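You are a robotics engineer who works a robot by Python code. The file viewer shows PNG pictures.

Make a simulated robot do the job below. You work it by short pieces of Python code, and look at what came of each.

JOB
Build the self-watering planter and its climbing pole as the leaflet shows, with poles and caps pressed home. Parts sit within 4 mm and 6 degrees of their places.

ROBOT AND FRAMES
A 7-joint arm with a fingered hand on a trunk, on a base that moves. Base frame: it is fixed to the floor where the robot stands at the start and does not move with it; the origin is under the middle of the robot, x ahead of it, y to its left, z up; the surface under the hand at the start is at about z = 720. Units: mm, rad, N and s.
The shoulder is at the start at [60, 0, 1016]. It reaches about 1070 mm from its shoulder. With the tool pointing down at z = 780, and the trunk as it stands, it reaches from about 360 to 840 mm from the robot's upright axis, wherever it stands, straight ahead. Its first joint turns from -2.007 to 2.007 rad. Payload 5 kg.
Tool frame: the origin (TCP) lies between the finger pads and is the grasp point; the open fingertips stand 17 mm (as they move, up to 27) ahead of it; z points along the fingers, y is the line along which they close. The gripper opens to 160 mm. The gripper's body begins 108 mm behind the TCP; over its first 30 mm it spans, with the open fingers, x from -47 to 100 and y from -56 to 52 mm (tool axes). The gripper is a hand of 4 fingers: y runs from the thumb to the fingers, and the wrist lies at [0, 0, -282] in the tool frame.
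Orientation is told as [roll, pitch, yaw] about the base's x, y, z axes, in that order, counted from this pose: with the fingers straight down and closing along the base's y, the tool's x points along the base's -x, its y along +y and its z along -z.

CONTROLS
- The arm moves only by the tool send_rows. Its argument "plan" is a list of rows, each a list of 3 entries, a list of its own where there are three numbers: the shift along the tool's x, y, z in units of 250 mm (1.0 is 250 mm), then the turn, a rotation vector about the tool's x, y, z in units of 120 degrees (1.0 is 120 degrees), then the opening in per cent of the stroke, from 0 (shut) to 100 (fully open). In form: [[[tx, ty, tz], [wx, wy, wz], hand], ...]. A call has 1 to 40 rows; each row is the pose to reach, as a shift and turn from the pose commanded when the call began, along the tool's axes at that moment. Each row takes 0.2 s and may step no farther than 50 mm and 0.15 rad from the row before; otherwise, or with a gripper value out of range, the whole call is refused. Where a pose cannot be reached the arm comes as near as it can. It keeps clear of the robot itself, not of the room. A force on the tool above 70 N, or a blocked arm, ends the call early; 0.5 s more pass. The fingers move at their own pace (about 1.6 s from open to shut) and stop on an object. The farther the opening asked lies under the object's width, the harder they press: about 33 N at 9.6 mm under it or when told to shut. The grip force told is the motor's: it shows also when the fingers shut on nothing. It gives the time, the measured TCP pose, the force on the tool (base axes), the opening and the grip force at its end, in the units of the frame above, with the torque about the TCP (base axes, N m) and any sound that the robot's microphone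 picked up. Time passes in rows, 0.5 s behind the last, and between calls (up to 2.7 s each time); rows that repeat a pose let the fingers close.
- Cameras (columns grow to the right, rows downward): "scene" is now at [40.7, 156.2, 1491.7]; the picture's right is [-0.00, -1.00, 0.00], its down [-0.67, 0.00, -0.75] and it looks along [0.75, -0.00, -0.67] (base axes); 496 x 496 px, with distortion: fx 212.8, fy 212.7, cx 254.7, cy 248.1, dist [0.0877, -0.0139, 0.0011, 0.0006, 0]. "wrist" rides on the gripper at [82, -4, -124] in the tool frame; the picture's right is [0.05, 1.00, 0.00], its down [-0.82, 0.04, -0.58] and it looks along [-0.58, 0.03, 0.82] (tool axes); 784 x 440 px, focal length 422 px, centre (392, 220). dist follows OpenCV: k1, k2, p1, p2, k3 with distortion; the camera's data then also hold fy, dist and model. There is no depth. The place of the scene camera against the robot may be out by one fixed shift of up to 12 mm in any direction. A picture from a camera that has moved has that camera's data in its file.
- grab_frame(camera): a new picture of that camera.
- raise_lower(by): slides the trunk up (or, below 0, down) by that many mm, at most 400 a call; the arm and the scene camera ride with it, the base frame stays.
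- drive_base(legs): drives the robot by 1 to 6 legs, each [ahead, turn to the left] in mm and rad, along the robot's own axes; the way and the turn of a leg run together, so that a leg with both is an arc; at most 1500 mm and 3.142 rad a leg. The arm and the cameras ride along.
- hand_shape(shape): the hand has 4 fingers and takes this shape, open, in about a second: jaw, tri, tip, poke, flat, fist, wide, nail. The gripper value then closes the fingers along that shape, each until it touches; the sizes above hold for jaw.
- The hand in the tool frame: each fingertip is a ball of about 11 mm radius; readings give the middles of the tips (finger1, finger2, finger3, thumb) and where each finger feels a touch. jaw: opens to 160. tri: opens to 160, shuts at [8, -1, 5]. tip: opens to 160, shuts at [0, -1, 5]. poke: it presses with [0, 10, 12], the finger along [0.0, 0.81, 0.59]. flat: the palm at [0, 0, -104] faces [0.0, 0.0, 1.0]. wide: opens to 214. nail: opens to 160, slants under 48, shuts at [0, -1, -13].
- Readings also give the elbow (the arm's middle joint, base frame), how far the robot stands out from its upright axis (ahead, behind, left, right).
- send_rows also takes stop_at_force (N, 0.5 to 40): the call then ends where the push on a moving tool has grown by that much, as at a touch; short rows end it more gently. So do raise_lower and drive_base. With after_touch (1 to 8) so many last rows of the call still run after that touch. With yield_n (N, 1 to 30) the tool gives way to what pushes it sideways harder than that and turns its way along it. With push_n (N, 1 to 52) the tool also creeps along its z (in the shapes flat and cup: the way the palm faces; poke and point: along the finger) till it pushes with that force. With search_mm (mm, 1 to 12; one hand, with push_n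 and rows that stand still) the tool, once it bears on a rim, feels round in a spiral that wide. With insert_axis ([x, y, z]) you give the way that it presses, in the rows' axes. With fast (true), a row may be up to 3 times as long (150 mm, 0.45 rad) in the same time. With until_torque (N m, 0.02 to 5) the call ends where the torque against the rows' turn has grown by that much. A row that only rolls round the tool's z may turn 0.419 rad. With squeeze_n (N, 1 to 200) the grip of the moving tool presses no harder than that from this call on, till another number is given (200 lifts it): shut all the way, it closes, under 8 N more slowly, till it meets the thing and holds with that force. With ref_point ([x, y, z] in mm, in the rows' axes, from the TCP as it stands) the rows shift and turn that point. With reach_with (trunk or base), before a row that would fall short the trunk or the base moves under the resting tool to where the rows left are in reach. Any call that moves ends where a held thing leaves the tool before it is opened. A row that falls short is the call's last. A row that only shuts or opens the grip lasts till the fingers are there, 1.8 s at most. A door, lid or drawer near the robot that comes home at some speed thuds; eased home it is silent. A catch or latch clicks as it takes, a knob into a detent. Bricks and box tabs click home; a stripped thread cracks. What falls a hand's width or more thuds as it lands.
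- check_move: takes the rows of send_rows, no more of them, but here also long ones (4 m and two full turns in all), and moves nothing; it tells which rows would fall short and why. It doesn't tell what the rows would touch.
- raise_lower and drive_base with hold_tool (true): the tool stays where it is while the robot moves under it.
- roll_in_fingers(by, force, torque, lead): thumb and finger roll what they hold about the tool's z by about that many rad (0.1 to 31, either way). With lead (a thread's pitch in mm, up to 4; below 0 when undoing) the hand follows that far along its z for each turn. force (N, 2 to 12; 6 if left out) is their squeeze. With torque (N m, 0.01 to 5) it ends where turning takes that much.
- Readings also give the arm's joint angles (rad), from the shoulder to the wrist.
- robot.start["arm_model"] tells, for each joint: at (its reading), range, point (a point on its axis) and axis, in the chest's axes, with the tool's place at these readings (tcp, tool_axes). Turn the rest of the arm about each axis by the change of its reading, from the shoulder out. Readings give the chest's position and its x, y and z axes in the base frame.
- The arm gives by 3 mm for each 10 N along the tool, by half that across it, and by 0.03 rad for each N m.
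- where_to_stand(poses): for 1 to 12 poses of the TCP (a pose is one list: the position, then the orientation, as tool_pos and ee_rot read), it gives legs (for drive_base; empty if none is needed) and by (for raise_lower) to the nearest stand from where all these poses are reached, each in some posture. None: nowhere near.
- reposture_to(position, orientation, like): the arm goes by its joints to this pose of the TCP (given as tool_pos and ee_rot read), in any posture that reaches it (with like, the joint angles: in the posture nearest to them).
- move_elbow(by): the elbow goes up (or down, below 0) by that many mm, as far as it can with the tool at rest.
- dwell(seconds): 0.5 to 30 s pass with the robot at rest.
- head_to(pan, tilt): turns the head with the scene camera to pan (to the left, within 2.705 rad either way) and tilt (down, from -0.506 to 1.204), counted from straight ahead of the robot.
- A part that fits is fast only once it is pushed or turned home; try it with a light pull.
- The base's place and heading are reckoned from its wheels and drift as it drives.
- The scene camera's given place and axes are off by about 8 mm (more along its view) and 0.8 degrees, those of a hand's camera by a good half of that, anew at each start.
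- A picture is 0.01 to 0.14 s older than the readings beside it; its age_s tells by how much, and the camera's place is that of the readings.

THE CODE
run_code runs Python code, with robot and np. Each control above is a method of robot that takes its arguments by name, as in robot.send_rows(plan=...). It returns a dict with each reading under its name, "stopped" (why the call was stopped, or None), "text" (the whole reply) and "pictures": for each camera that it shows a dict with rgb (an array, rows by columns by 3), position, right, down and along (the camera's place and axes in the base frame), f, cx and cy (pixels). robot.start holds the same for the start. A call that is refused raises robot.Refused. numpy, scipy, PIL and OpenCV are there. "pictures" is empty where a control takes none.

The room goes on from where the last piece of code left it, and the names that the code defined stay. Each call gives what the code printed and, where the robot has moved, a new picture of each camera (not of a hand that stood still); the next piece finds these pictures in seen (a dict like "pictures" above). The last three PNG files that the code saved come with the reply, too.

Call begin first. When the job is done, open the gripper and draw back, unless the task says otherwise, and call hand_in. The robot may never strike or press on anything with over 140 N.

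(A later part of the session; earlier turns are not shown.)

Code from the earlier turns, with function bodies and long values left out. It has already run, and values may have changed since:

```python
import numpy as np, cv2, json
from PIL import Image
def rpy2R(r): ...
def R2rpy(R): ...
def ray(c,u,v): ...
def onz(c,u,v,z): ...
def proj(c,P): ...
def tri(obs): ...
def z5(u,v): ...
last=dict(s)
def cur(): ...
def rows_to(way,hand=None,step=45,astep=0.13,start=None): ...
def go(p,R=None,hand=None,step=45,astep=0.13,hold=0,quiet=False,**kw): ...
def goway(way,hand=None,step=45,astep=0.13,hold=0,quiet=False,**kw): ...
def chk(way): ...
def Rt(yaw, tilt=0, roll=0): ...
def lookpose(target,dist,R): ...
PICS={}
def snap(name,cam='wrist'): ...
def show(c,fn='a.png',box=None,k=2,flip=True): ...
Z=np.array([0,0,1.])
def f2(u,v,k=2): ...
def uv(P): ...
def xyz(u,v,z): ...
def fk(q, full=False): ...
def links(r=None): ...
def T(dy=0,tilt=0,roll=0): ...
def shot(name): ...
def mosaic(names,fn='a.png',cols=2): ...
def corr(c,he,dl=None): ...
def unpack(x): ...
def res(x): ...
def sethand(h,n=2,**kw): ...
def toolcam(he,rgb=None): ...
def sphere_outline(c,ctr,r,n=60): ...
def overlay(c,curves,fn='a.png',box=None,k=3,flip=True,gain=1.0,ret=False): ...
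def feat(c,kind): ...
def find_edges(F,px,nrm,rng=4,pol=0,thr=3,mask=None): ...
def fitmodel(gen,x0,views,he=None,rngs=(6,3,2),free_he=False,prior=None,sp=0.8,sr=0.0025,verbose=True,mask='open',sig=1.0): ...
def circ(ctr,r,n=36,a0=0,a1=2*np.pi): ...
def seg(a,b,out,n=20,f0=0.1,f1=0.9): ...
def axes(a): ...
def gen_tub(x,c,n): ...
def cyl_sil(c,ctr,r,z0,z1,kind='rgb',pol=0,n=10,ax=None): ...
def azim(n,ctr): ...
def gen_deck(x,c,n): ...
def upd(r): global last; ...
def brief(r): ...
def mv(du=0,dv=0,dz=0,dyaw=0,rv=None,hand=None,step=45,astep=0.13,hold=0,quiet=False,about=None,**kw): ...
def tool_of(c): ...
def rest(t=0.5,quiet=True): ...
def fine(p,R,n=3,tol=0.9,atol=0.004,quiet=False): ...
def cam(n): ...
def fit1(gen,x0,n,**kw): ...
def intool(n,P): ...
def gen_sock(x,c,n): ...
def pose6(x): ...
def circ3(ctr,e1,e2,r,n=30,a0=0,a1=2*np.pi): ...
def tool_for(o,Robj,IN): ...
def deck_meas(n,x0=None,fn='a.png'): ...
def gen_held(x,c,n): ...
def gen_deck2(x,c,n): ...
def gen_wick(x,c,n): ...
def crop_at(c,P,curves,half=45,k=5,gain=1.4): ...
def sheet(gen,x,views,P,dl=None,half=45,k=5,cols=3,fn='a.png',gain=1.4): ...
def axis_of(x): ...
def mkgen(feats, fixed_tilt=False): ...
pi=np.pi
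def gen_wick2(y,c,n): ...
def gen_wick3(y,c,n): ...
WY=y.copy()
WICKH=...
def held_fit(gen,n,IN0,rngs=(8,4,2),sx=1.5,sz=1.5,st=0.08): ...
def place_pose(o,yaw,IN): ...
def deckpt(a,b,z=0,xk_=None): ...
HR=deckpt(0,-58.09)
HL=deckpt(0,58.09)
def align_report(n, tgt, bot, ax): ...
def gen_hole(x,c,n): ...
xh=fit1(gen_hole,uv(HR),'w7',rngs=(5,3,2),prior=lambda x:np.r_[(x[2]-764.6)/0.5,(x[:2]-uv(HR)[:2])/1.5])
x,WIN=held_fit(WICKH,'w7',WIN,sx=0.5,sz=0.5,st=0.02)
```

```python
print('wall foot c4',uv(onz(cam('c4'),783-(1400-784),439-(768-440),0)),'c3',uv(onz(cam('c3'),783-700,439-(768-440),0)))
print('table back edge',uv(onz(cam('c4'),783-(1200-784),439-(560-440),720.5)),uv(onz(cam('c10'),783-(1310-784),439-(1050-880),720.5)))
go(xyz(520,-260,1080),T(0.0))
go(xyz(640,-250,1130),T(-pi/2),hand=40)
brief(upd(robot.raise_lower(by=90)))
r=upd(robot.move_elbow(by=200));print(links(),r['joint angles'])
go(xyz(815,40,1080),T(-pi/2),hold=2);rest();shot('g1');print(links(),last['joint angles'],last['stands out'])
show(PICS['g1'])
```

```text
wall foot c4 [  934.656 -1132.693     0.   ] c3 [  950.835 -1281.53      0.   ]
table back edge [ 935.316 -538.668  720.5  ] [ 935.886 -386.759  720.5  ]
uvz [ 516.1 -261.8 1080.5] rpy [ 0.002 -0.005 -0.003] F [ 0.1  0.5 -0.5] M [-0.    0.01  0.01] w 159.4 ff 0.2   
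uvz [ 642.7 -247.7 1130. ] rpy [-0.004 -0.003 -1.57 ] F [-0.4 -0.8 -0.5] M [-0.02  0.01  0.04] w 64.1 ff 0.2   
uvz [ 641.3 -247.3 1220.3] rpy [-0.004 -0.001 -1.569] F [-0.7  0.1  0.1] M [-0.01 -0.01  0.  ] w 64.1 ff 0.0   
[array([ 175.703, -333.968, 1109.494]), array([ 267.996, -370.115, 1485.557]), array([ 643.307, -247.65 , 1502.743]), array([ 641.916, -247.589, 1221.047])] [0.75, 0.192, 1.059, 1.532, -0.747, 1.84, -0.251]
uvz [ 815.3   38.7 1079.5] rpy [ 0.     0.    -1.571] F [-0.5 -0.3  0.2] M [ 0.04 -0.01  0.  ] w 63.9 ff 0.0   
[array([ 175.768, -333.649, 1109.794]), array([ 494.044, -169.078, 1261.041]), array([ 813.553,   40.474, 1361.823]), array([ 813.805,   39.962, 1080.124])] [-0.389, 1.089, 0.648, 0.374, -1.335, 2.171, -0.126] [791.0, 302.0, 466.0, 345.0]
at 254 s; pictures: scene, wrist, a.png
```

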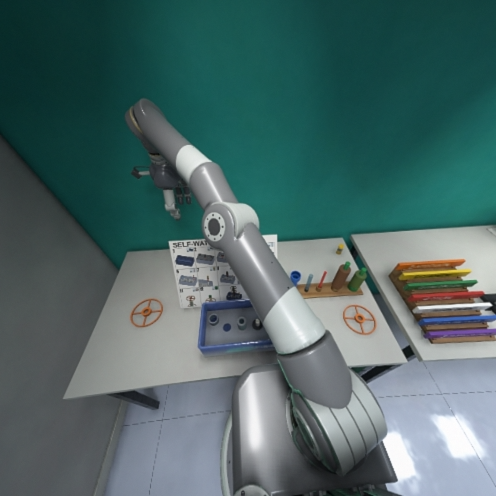

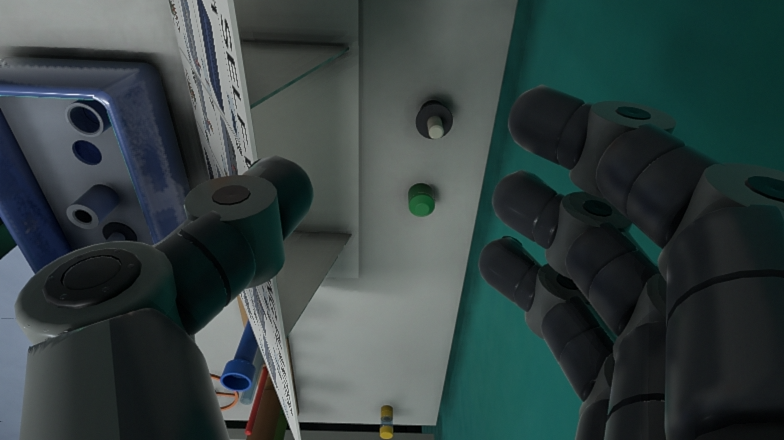

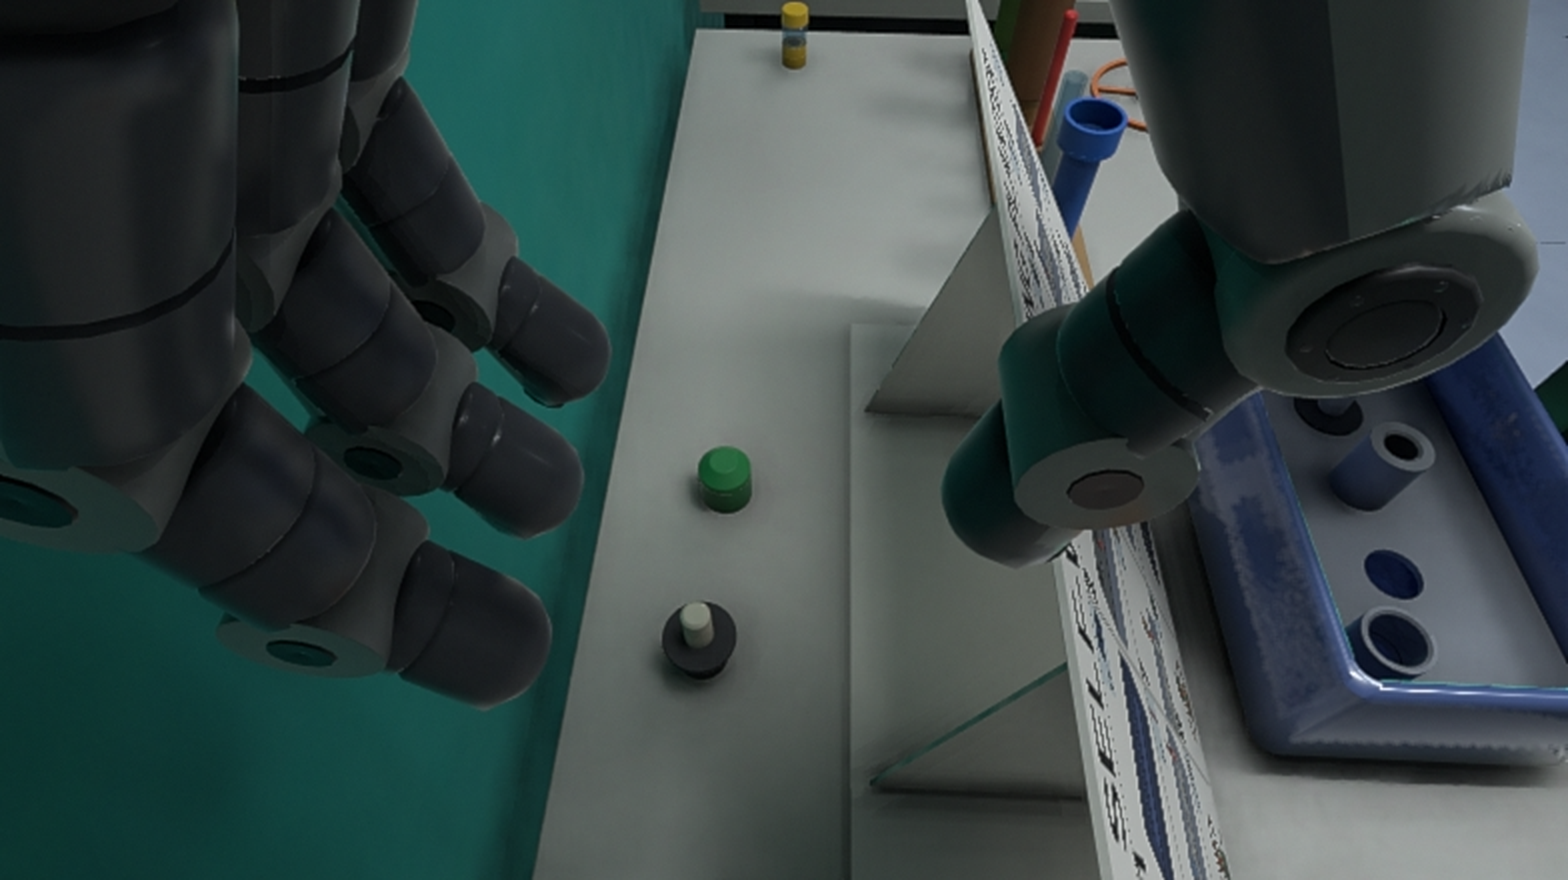

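```python
c=cam('g1');print('wick',uv(onz(c,*f2(695,618),780.5)),'cap',uv(onz(c,*f2(725,464),752)),'gusset',uv(onz(c,*f2(870,410),724)),uv(onz(c,*f2(873,783),724)))
brief(upd(robot.raise_lower(by=100)))
go(xyz(800,-60,1100),T(-pi/2),hold=2);rest();shot('g2')
go(xyz(830,-60,1080),T(0,0.0),hold=2);rest();shot('g3');print(links(),last['joint angles'],last['stands out'])
mosaic(['g2','g3'])
```

```text
wick [861.151 -57.571 780.5  ] cap [ 857.14  -174.726  752.   ] gusset [ 761.494 -243.864  724.   ] [762.235   8.285 724.   ]
uvz [ 814.4   40.5 1178.1] rpy [ 0.    -0.002 -1.571] F [-0.5  0.1  0.9] M [-0.02 -0.01  0.01] w 63.9 ff 0.1   
uvz [ 800.6  -61.8 1100. ] rpy [ 0.005  0.007 -1.57 ] F [ 0.5  0.9 -0.2] M [-0.03 -0.04  0.01] w 63.9 ff 0.0   
uvz [ 829.9  -60.1 1080.3] rpy [ 0.    -0.002 -0.   ] F [-0.9 -0.4  0.1] M [ 0.02 -0.    0.02] w 63.9 ff 0.1   
[array([ 176.011, -333.447, 1209.294]), array([ 520.467, -304.617, 1387.539]), array([ 829.532,  -59.672, 1362.453]), array([ 829.567,  -59.397, 1080.753])] [0.031, 1.033, 0.946, 0.984, -1.307, 1.724, -1.356] [775.0, 302.0, 345.0, 345.0]
at 262 s; pictures: scene, wrist, a.png
```

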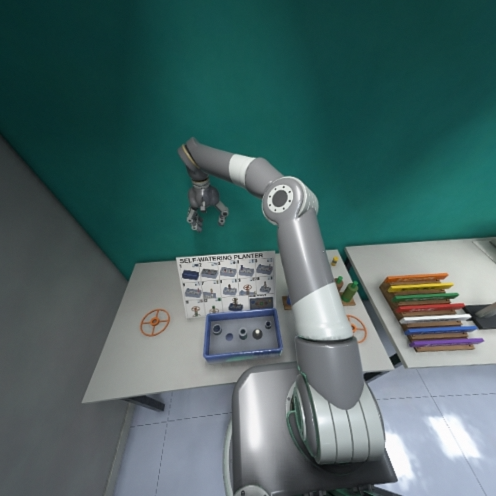

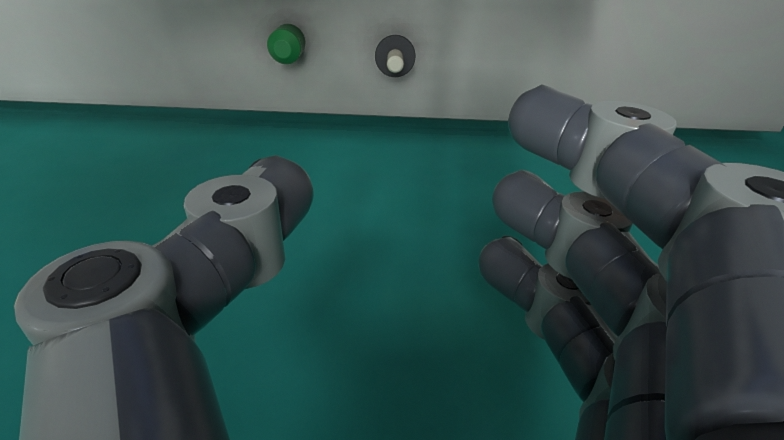

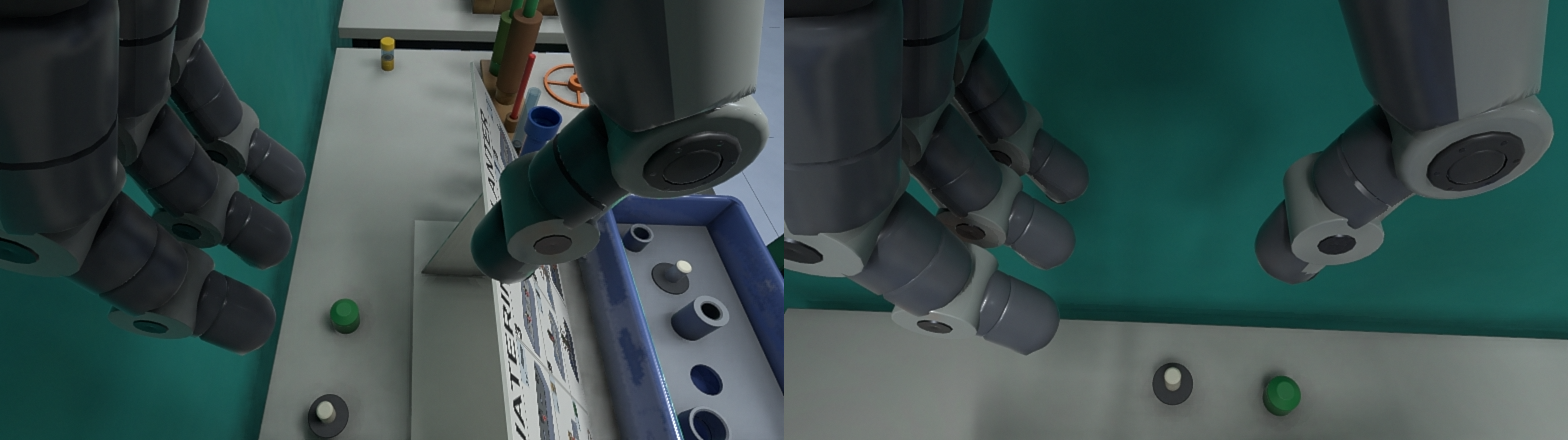

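```python
print('leaf top',[uv(onz(cam('g2'),783-503,439-400,z)) for z in (990,1000,1010)],[uv(onz(cam('g1'),*f2(1085,760),z)) for z in (990,1000,1010)])
WICK=mkgen([('c',-31,20.9,-1.2,-0.55,'gray',1,6),('c',-31,20.9,0.55,1.2,'gray',1,6),('c',-28,20.9,1.6,2.4,'gray',1,6),('c',-28,20.9,-2.4,-1.6,'gray',1,6),('s',-26,-16,7.96,'gray',-1,6),('c',-28,7.96,-1.1,1.1,'gray',-1,8),('c',0,7.7,pi-1.0,pi+1.0,'rgb',0,10)])
x,_,_=fitmodel(WICK,[861,-57.6,780.5],['g1','g2','g3'],rngs=(4,2),mask=None,prior=lambda x:(x[2]-780.5)/0.5)
W2=xyz(*x)
go(xyz(x[0],x[1],1060),T(0),hand=24);fine(xyz(x[0],x[1],1060),T(0))
mv(dz=-120,step=5,stop_at_force=5);print(links())
mv(dz=-123,step=5,stop_at_force=5);rest(quiet=False);print(links(),last['stands out']);shot('g4')
x=fit1(WICK,uv(W2),'g4',rngs=(8,4,2),prior=lambda x:(x[2]-780.5)/0.7);print(intool('g4',xyz(*x)))
sheet(WICK,x,['g4'],xyz(*x)-Z*25,half=80,k=4,cols=1)
```

```text
leaf top [array([735.476, -32.944, 990.   ]), array([ 737.84 ,  -30.819, 1000.   ]), array([ 740.204,  -28.695, 1010.   ])] [array([734.566,  62.096, 990.   ]), array([ 737.895,   64.787, 1000.   ]), array([ 741.225,   67.477, 1010.   ])]
x [860.998 -59.904 780.389] 
sd [0.699 0.714 0.49 ] n 153 med 0.21
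uvz [ 861.2  -59.6 1061.7] rpy [ 0.     0.002 -0.003] F [ 0.  -0.6 -0.4] M [ 0.03 -0.02 -0.02] w 43.9 ff 3.3   
uvz [ 860.8  -61.  1058.6] rpy [ 0.001  0.009 -0.002] F [ 0.7  0.3 -0.6] M [0.04 0.   0.  ] w 38.8 ff 0.0   
uvz [859.2 -60.6 938.3] rpy [ 0.001  0.009 -0.002] F [-0.5  0.2 -0.3] M [0.   0.   0.01] w 38.8 ff 0.1   
[array([ 175.822, -333.566, 1209.288]), array([ 550.308, -288.991, 1304.28 ]), array([ 861.56 ,  -60.607, 1219.926]), array([859.022, -61.091, 938.238])]
uvz [859.8 -60.7 814.2] rpy [ 0.001  0.009 -0.002] F [ 0.4 -0.  -0.5] M [ 0.   -0.01 -0.05] w 38.8 ff 0.2   
uvz [859.8 -60.9 814.5] rpy [ 0.001  0.009 -0.002] F [-0.7  0.3  1.2] M [-0.02 -0.01  0.02] w 38.8 ff 0.1   
[array([ 176.851, -333.6  , 1207.994]), array([ 561.217, -278.212, 1229.102]), array([ 863.079,  -59.705, 1097.622]), array([861.087, -59.695, 815.929])] [808.0, 302.0, 345.0, 345.0]
x [860.78  -59.769 780.343] 
sd [0.277 0.101 0.553] n 54 med 0.2
[-1.123 -0.24  34.697]
at 277 s; pictures: scene, wrist, a.png
```

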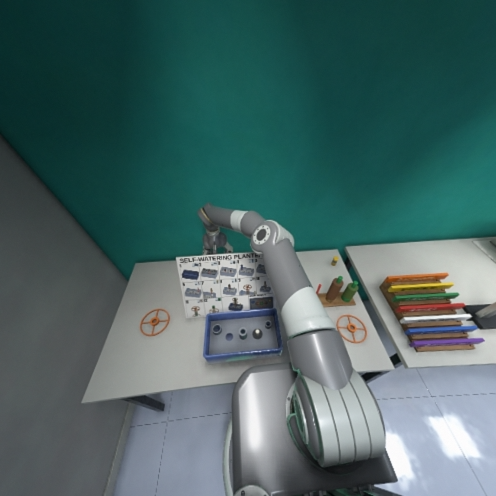

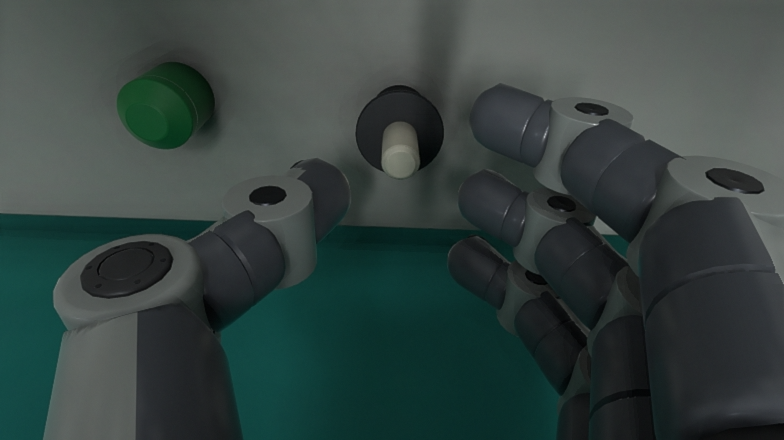

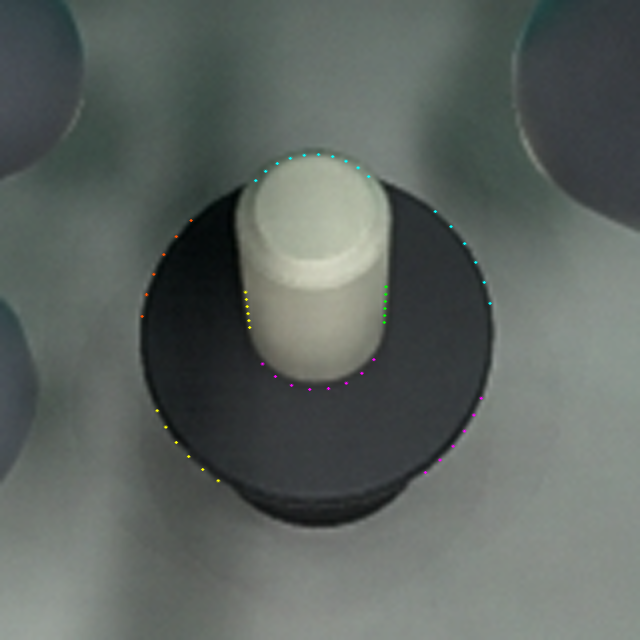

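```python
mv(du=1.5,dv=-0.2,dz=-38.2,step=4,stop_at_force=4,hold=1);rest(quiet=False);shot('g5');print(links())
r=sethand(0,n=3,squeeze_n=8);brief(r);print(r['fingertips'])
mv(dz=20,step=5,hold=2);rest(1.0,quiet=False);shot('g6')
x,WIN=held_fit(WICKH,'g6',(np.array([0,4.3,-3.8]),np.array([0,0.07,-1.])),sx=0.7,sz=0.7)
Image.fromarray(crop_at(cam('g6'),xyz(*x[:3])-Z*25,[g[0] for g in WICKH(x,cam('g6'),'g6')],75,4,2.6)).save('a.png')
mv(dz=160,step=8,stop_at_force=5);mv(dz=140,step=8,stop_at_force=5)
```

```text
uvz [861.9 -61.  776.7] rpy [ 0.001  0.009 -0.   ] F [-0.5 -0.2 -0.2] M [ 0.02  0.01 -0.01] w 38.8 ff 0.0   
uvz [861.9 -61.3 776.8] rpy [ 0.001  0.009 -0.002] F [ 0.2 -0.   0.2] M [ 0.01  0.01 -0.05] w 38.8 ff 0.0   
[array([ 176.851, -333.6  , 1207.994]), array([ 560.252, -268.708, 1201.375]), array([ 864.288,  -60.539, 1058.645]), array([861.937, -61.069, 776.955])]
uvz [861.9 -61.2 776.7] rpy [ 0.001  0.009 -0.002] F [-0.4 -0.6  0.4] M [ 0.01 -0.03  0.03] w 9.8 ff 7.1   
[[29.3, 7.5, 6.2], [-0.2, 17.7, 6.1], [-29.4, 9.1, 5.6], [-0.9, -20.7, 3.6]]
uvz [861.8 -61.4 796.8] rpy [ 0.001  0.009 -0.002] F [-0.2  0.2 -0.2] M [-0.01  0.03  0.02] w 7.8 ff 7.6 touch [None, [-0.7, 9.3, 5.7], None, [1.7, -6.9, 3.9]]  
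uvz [861.8 -61.4 796.8] rpy [ 0.001  0.009 -0.002] F [ 0.5 -0.3  1.3] M [ 0.02 -0.   -0.03] w 7.8 ff 7.8 touch [None, [-0.9, 9.2, 5.7], None, [1.4, -6.9, 3.9]]  
x [860.544 -56.628 800.694  -0.032   0.135] 
sd [0.43  0.249 0.543 0.015 0.008] n 41 med 0.33
in tool (array([ 0.265,  2.831, -3.76 ]), array([ 0.038,  0.134, -0.99 ]))
uvz [860.9 -59.7 957.6] rpy [ 0.001  0.007 -0.002] F [ 0.1 -0.5  0.4] M [-0.02  0.02 -0.04] w 7.8 ff 8.0 touch [None, [-0.8, 8.1, 6.0], None, [1.1, -7.4, 3.9]]  
uvz [ 863.   -61.5 1096.9] rpy [ 0.001  0.009 -0.   ] F [ 0.4  0.3 -0.1] M [-0.01  0.01 -0.01] w 7.8 ff 8.1 touch [None, [-1.1, 7.7, 5.7], None, [0.9, -6.7, 4.2]]
at 297 s; pictures: scene, wrist, a.png
```

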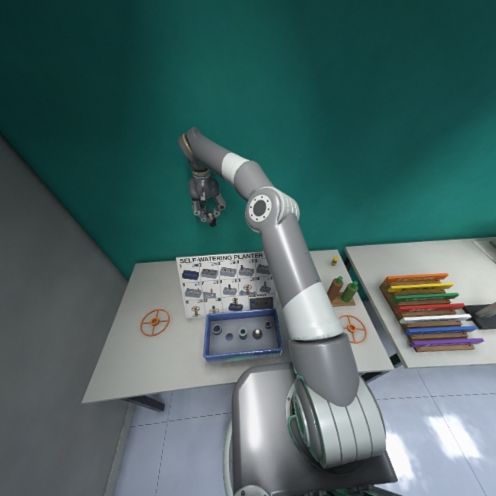

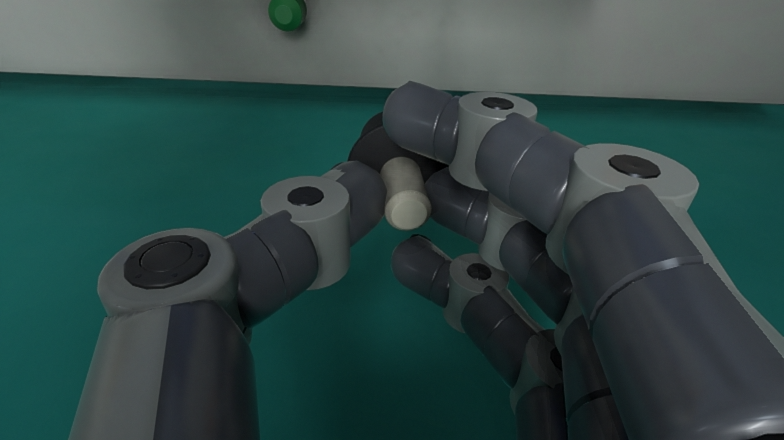

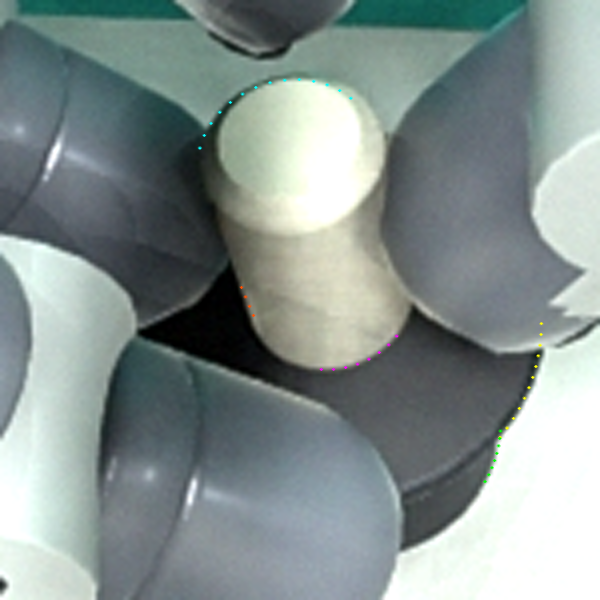

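```python
go(xyz(560,-220,1170),T(0.3),step=30,hold=1)
brief(upd(robot.raise_lower(by=-190)));print(links(),last['joint angles'])
pW,RW=place_pose(HL+Z*140,pi/2-0.26,WIN)
chk([(pW+Z*40,RW),(pW-Z*110,RW)])
go(pW+Z*30,RW,step=25,hold=2);rest();go(pW,RW,step=15,hold=1);fine(pW,RW);print(links(),last['joint angles']);shot('g7')
def gen_hole(x,c,n):
    o=xyz(*x[:3]);az=azim(n,o);return [(*circ(o,15.5,24,az-0.3,az+1.6),'rgb',0)]
xh=fit1(gen_hole,uv(HL),'g7',rngs=(6,3,2),prior=lambda x:(x[2]-764.6)/0.5)
x,WIN=held_fit(WICKH,'g7',WIN,sx=0.7,sz=0.5,st=0.05);d=align_report('g7',xyz(*xh),xyz(*x[:3])-60*axis_of(x),axis_of(x))
Image.fromarray(crop_at(cam('g7'),xyz(*x[:3])-Z*55,[g[0] for g in WICKH(x,cam('g7'),'g7')+gen_hole(xh,cam('g7'),'g7')],110,4,2.8)).save('a.png')
```

```text
uvz [ 556.6 -220.6 1168.8] rpy [-0.002 -0.002  0.3  ] F [-0.1  0.2  0. ] M [ 0.02 -0.05  0.  ] w 7.8 ff 7.8 touch [None, [-1.2, 7.8, 6.5], None, [0.4, -7.8, 4.4]]  
uvz [ 557.8 -221.1  979.3] rpy [-0.002  0.     0.3  ] F [-1.  -0.2  0.3] M [0.   0.   0.02] w 7.8 ff 8.0 touch [None, [-1.2, 7.9, 6.4], None, [1.1, -7.4, 2.8]]  
[array([ 175.717, -333.166, 1020.294]), array([ 280.212, -482.802, 1363.716]), array([ 555.93 , -218.727, 1261.744]), array([ 556.187, -219.345,  980.045])] [1.197, 0.499, 1.77, 2.075, -0.942, 1.45, -1.471]
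every row is in reach
fingertips at the last pose, as now bent (base frame): [[466.0, 116.0, 786.0], [443.0, 141.0, 786.0], [445.0, 172.0, 784.0], [477.0, 150.0, 784.0]]
uvz [ 468.8 -109.6  928.4] rpy [0.128 0.04  1.308] F [ 1.2 -0.5 -0.6] M [-0.01  0.01 -0.01] w 7.8 ff 7.9 touch [None, [-1.1, 8.4, 5.4], None, [1.6, -8.0, 3.4]]  
uvz [ 470.1 -114.5  901.8] rpy [0.139 0.036 1.31 ] F [-0.3 -0.1 -0.1] M [0.01 0.   0.01] w 7.8 ff 8.0 touch [None, [0.1, 7.8, 6.1], None, [1.7, -8.0, 4.8]]  
uvz [ 469.5 -112.3  901. ] rpy [0.135 0.038 1.318] F [-0.1 -0.1  0. ] M [-0.03 -0.01  0.02] w 7.8 ff 8.1 touch [None, [-0.8, 8.8, 5.3], None, [1.0, -7.8, 3.7]]  
[array([ 175.719, -333.162, 1020.294]), array([ 390.745, -461.744, 1317.745]), array([ 508.516, -110.662, 1179.815]), array([ 468.571, -110.928,  900.963])] [0.719, 0.698, 1.614, 2.18, -1.033, 1.398, -2.021]
x [ 467.373 -110.896  764.605] 
sd [0.225 0.234 0.5  ] n 24 med 0.11
x [ 467.704 -109.532  905.088    0.037    0.012] 
sd [0.26  0.372 0.422 0.01  0.013] n 44 med 0.19
in tool (array([-0.468,  2.127, -4.108]), array([ 0.015,  0.103, -0.995]))
target-axis [4.913 0.389] target-bottom [  1.907  -0.616 -80.529] lean [0.037 0.012]
at 311 s; pictures: scene, wrist, a.png
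```

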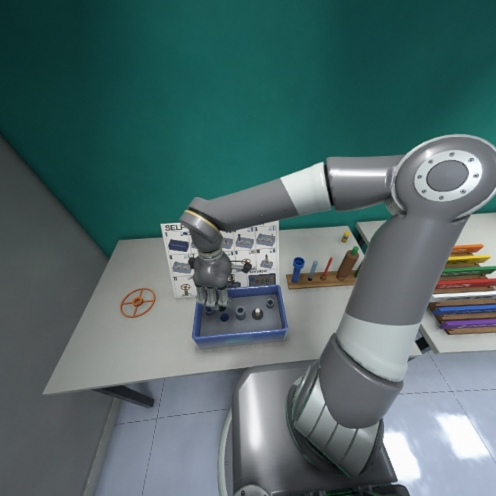

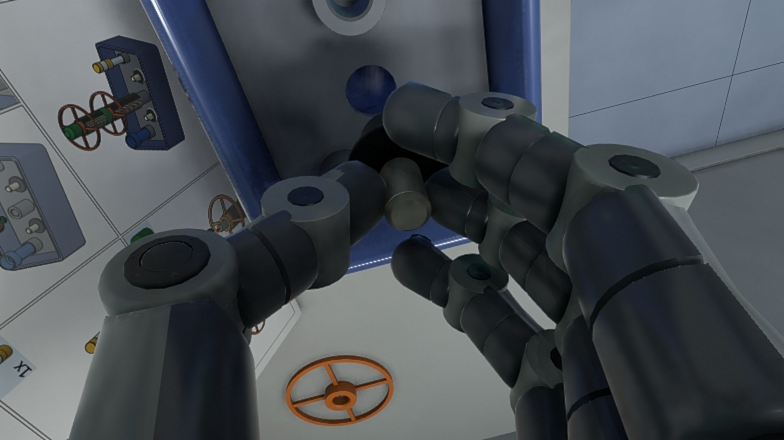

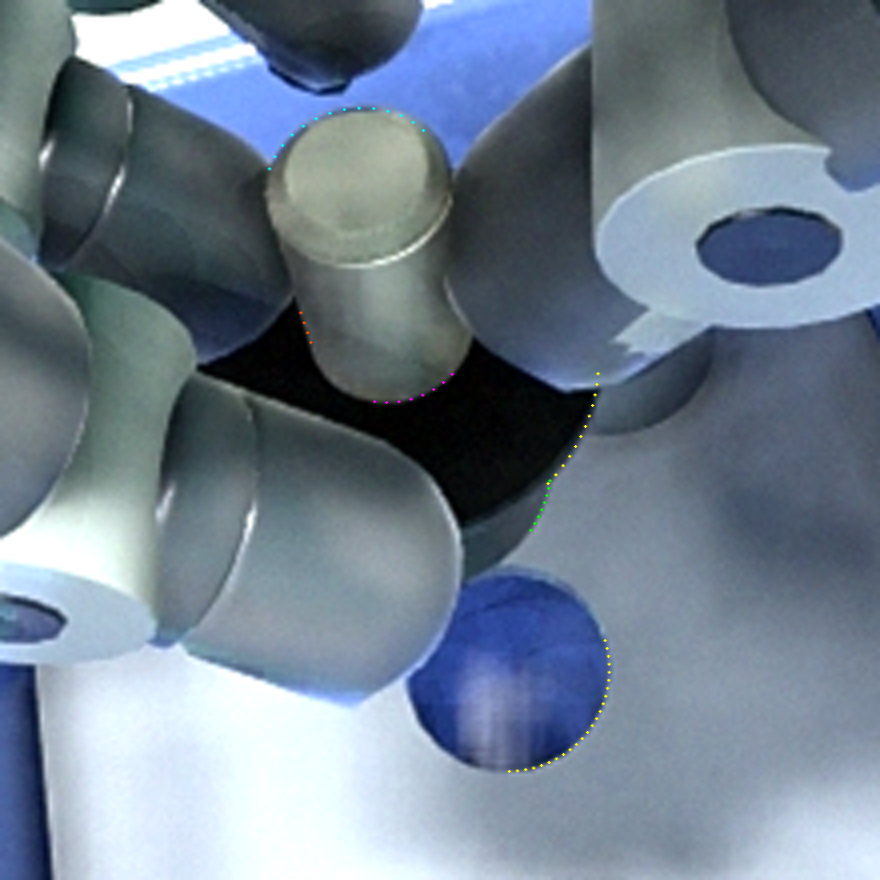

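```python
y=WY
WICKH=mkgen([('c',y[3],y[4],0.55,1.15,'gray',1,12),('c',y[5],7.96,-0.6,0.9,'gray',-1,10),('c',y[6],7.7,pi-1.2,pi+1.0,'rgb',0,14),('s',-24,-18,7.96,'gray',-1,4,(1,)),('c',-60,y[7],0.25,1.1,'rgb',0,12)])
def gen_hole(x,c,n):
    o=xyz(*x[:3]);az=azim(n,o);return [(*circ(o,15.5,16,az+0.15,az+1.2),'rgb',0)]
def wick_step(n,H,fn='a.png'):
    global WIN
    shot(n)
    xh=fit1(gen_hole,uv(H),n,rngs=(5,3,2),prior=lambda x:np.r_[(x[2]-764.6)/0.5,(x[:2]-uv(H)[:2])/2])
    x,WIN=held_fit(WICKH,n,WIN,rngs=(4,2,2),sx=0.7,sz=0.5,st=0.04);d=align_report(n,xyz(*xh),xyz(*x[:3])-60*axis_of(x),axis_of(x))
    Image.fromarray(crop_at(cam(n),xyz(*x[:3])-Z*45,[g[0] for g in WICKH(x,cam(n),n)+gen_hole(xh,cam(n),n)],90,4,2.8)).save(fn);return d
pW,RW=place_pose(HL+Z*85,pi/2-0.26,WIN);go(pW,RW,step=10,stop_at_force=3,hold=1);fine(pW,RW);d=wick_step('g8',HL,'a.png')
mv(du=d[0],dv=d[1],dz=d[2]+7,step=4,stop_at_force=2.5,hold=1);rest();d=wick_step('g9',HL,'b.png')
```

```text
uvz [ 470.2 -109.1  847.1] rpy [0.1   0.014 1.309] F [ 0.6  0.4 -0.2] M [ 0.01  0.04 -0.01] w 7.8 ff 7.5 touch [None, [-1.2, 7.8, 5.4], None, [1.2, -7.7, 4.1]]  
uvz [ 470.1 -111.4  844.5] rpy [0.107 0.017 1.309] F [-0.4 -0.  -0.1] M [0.   0.04 0.  ] w 7.8 ff 8.5 touch [None, [-0.8, 8.0, 6.4], None, [0.4, -8.0, 4.3]]  
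x [ 467.805 -110.725  764.601] 
sd [0.376 0.318 0.498] n 16 med 0.1
x [ 467.003 -109.74   848.921    0.012    0.005] 
sd [0.268 0.333 0.414 0.01  0.008] n 52 med 0.18
in tool (array([-0.677,  1.928, -4.222]), array([ 0.006,  0.096, -0.995]))
target-axis [ 1.817 -0.534] target-bottom [  1.524  -0.664 -24.325] lean [0.012 0.005]
uvz [ 470.4 -112.7  827.5] rpy [0.108 0.016 1.311] F [ 0.2 -0.8 -0.4] M [-0.01  0.02 -0.01] w 7.8 ff 7.9 touch [None, [-1.3, 8.4, 5.9], None, [1.8, -7.8, 3.7]]  
x [ 465.796 -111.002  764.588] 
sd [0.515 0.389 0.498] n 11 med 0.59
x [ 468.908 -110.303  831.178    0.006    0.003] 
sd [0.25  0.332 0.419 0.009 0.007] n 49 med 0.15
in tool (array([-0.597,  2.163, -4.164]), array([ 0.01 ,  0.102, -0.995]))
target-axis [-2.742 -0.466] target-bottom [-2.778 -0.489 -6.591] lean [0.006 0.003]
at 319 s; pictures: scene, wrist, a.png, b.png
```

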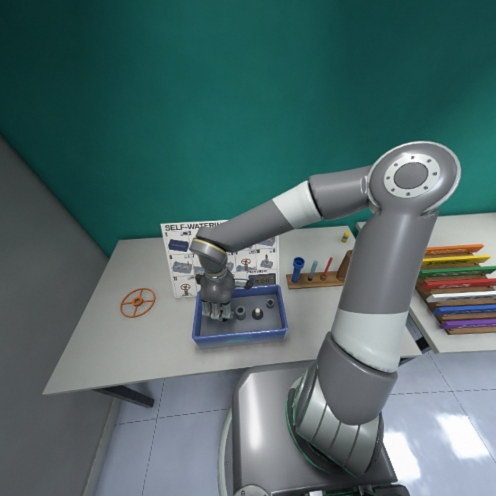

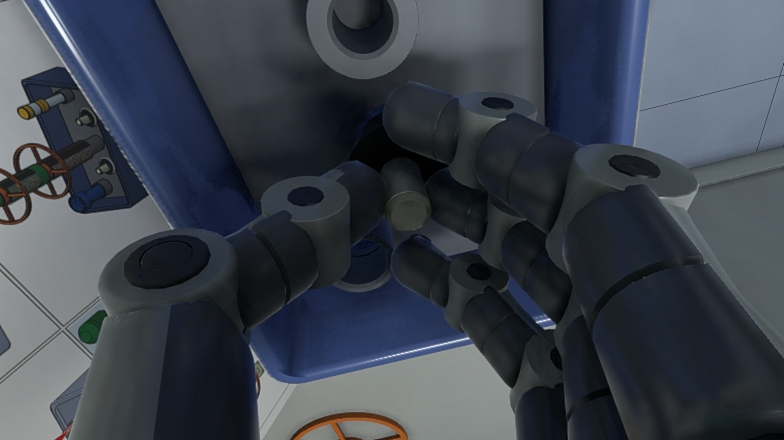

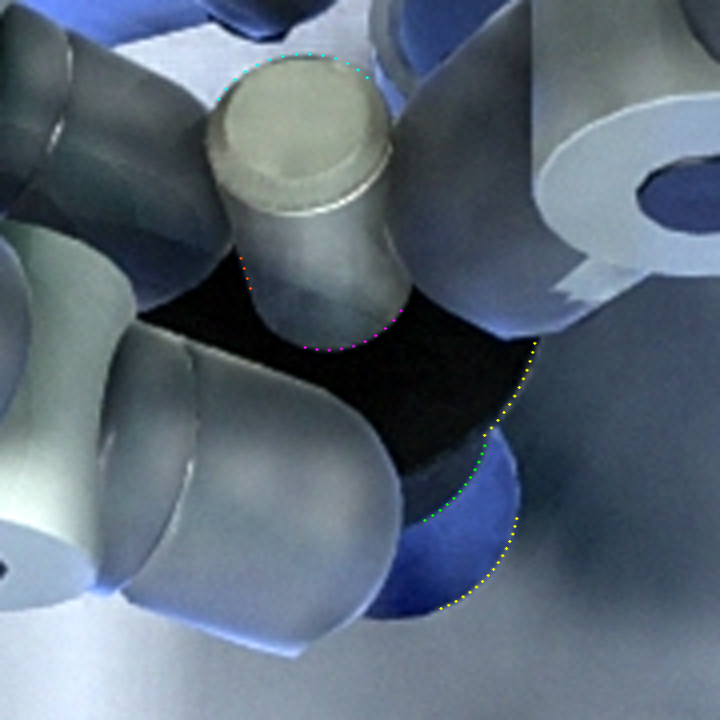

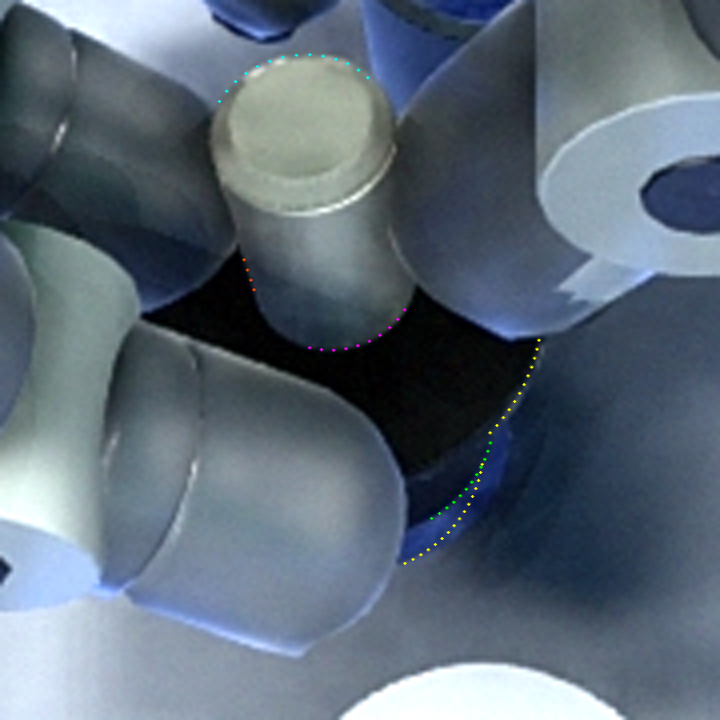

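```python
def gen_hole(x,c,n):
    o=xyz(*x[:3]);az=azim(n,o);return [(*circ(o,15.5,16,az+0.15,az+1.2),'blue',-1)]
n='g9'
xh=fit1(gen_hole,uv(HL)+[1.5,0,0],n,rngs=(3,2),prior=lambda x:np.r_[(x[2]-764.6)/0.5,(x[:2]-uv(HL)[:2])/3])
x,WIN=held_fit(WICKH,n,WIN,rngs=(3,2),sx=0.7,sz=0.5,st=0.04);d=align_report(n,xyz(*xh),xyz(*x[:3])-60*axis_of(x),axis_of(x))
def gen_cs(x,c,n):
    o=xyz(*x[:3]);az=azim(n,o);return [(*circ(o,9.42,24,az+pi-1.7,az+pi+1.7),'gray',1)]
xs=fit1(gen_cs,uv(deckpt(0,0,44.3)),n,rngs=(6,3,2),prior=lambda x:(x[2]-808.9)/0.5);print(xs-uv(deckpt(0,0,44.3)),xh-uv(HL))
Image.fromarray(crop_at(cam(n),xyz(*x[:3])-Z*65,[g[0] for g in WICKH(x,cam(n),n)+gen_hole(xh,cam(n),n)+gen_cs(xs,cam(n),n)],110,4,3.2)).save('a.png')
```

```text
x [ 469.033 -110.391  764.605] 
sd [0.365 0.326 0.499] n 14 med 0.08
x [ 468.889 -110.298  831.156    0.005    0.003] 
sd [0.252 0.332 0.419 0.009 0.007] n 49 med 0.13
in tool (array([-0.596,  2.18 , -4.141]), array([ 0.01 ,  0.103, -0.995]))
target-axis [0.463 0.115] target-bottom [ 0.432  0.094 -6.552] lean [0.005 0.003]
x [ 469.239 -168.717  808.926] 
sd [0.089 0.153 0.484] n 24 med 0.04
[1.619 0.    0.039] [2.014 0.239 0.018]
at 319 s; pictures: a.png
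```

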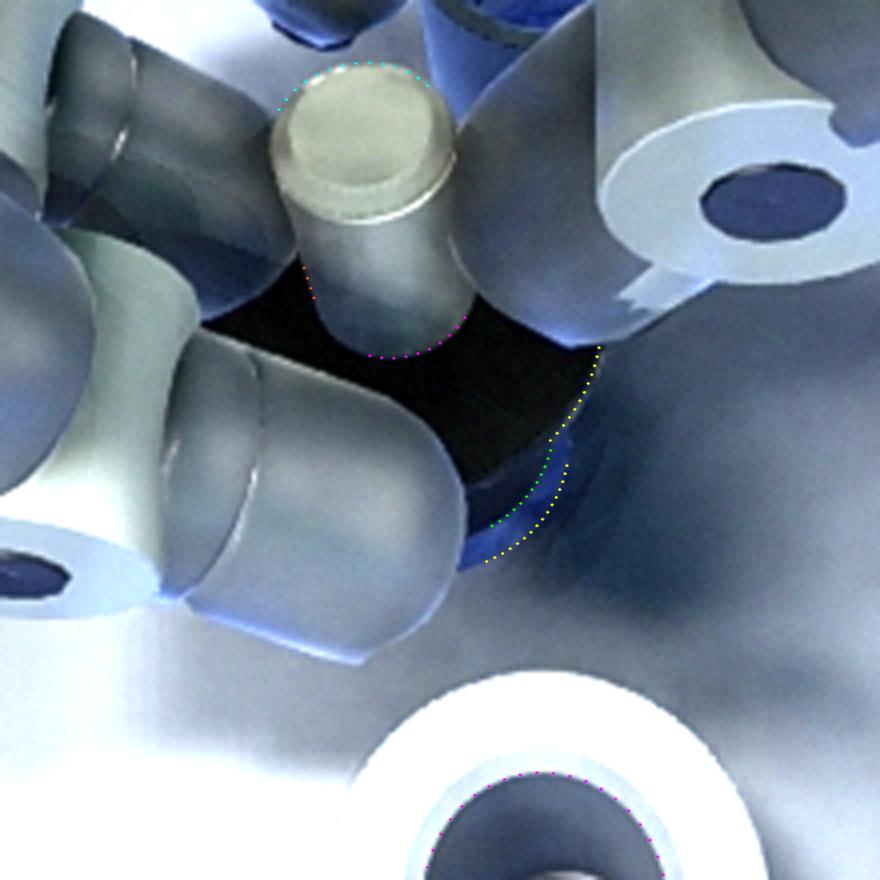

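```python
mv(du=0.3,dz=-3,step=2,hold=1,quiet=True)
mv(dz=-38,step=1.5,stop_at_force=2.5);rest(quiet=False);print(last['fingertips'])
```

```text
uvz [ 470.6 -112.7  789.9] rpy [0.107 0.015 1.311] F [-0.3  0.7  0.3] M [-0.04 -0.    0.  ] w 7.9 ff 8.3 touch [None, [-0.4, 8.2, 5.3], None, [0.7, -8.1, 4.2]]  STOP stopped in row 24: the force on the tool changed by as much as was asked; the commanded pose now lies on the r
uvz [ 470.6 -112.7  790. ] rpy [0.107 0.015 1.311] F [ 0.5 -0.1  0.9] M [-0.03 -0.05  0.01] w 7.9 ff 8.0 touch [None, [-1.2, 7.5, 4.9], None, [0.9, -8.1, 3.7]]  
[[30.2, 1.6, 4.5], [0.3, 17.3, 6.1], [-30.3, 6.9, 5.2], [-0.6, -17.4, 2.6]]
at 325 s; pictures: scene, wrist
```

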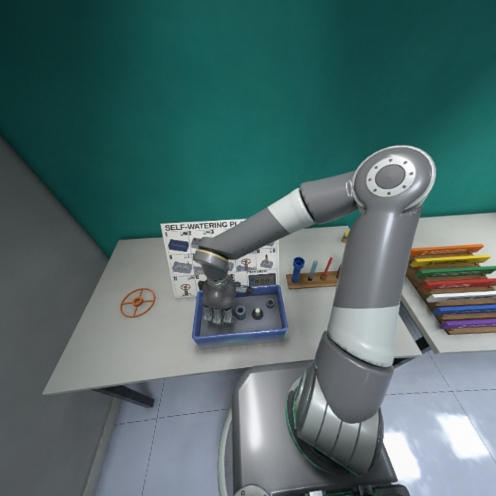

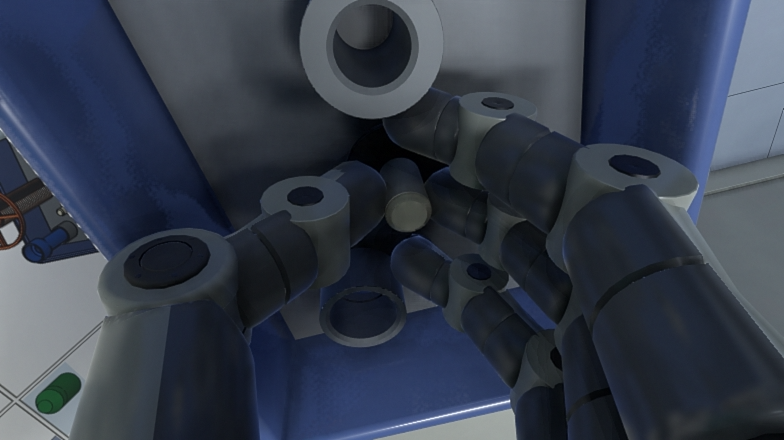

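```python
mv(du=-0.5,hand=16,hold=4)
mv(dz=70,step=8,stop_at_force=4)
go(xyz(450,-168,950),T(0.3),hand=100,hold=1);go(xyz(430,-168,930),T(0,-0.1),hold=2);rest();shot('h1')
go(xyz(450,-300,1000),T(0,0),hold=1);print(links())
go(xyz(480,-450,900),T(0,0.35),hold=2);rest();shot('r1');print(links())
go(xyz(480,-620,900),T(0,0.35),hold=2);rest();shot('r2');print(links(),last['joint angles'])
show(PICS['r1'],'a.png');show(PICS['r2'],'b.png');show(PICS['h1'],'c.png',k=1.5)
```

```text
uvz [ 470.5 -112.6  789.8] rpy [0.107 0.015 1.311] F [-0.1  0.5  0.1] M [-0.    0.01  0.03] w 24.6 ff 0.2   
uvz [ 469.9 -112.4  862.6] rpy [0.107 0.016 1.319] F [-0.3 -0.4  0.4] M [0.03 0.01 0.  ] w 24.6 ff 0.0   
uvz [ 450.5 -168.7  948.1] rpy [-0.001 -0.003  0.295] F [ 0.  -0.6  0.1] M [-0.01 -0.01  0.02] w 160.1 ff 0.1   
uvz [ 429.  -167.5  930. ] rpy [-0.     0.097  0.001] F [-0.4  0.   0.4] M [-0.02  0.    0.  ] w 160.1 ff 0.2   
uvz [ 450.  -298.1 1000.9] rpy [0.    0.003 0.001] F [ 0.3 -0.1  1. ] M [-0.01  0.03  0.  ] w 160.1 ff 0.1   
[array([ 175.645, -333.477, 1019.806]), array([ 190.593, -592.774, 1309.254]), array([ 451.579, -297.322, 1282.016]), array([ 449.866, -296.8  , 1000.322])]
uvz [ 471.9 -406.6  927.8] rpy [ 0.001 -0.252 -0.   ] F [-0.2 -0.6  0.2] M [-0.02  0.    0.03] w 160.1 ff 0.1   
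[array([ 176.021, -334.987, 1020.2  ]), array([ 127.024, -690.903, 1169.12 ]), array([ 402.117, -409.011, 1200.87 ]), array([ 472.521, -409.131,  928.112])]
uvz [ 484.3 -623.3  901.6] rpy [ 0.007 -0.349  0.001] F [ 0.3  0.4 -0.1] M [-0.02 -0.05  0.03] w 160.1 ff 0.0   
[array([ 175.504, -333.512, 1020.   ]), array([  70.244, -699.833,  942.678]), array([ 386.627, -622.936, 1166.588]), array([ 482.453, -622.041,  901.692])] [1.96, 1.826, 2.136, 2.311, -2.34, 2.307, -2.11]
at 340 s; pictures: scene, wrist, a.png, b.png, c.png
```

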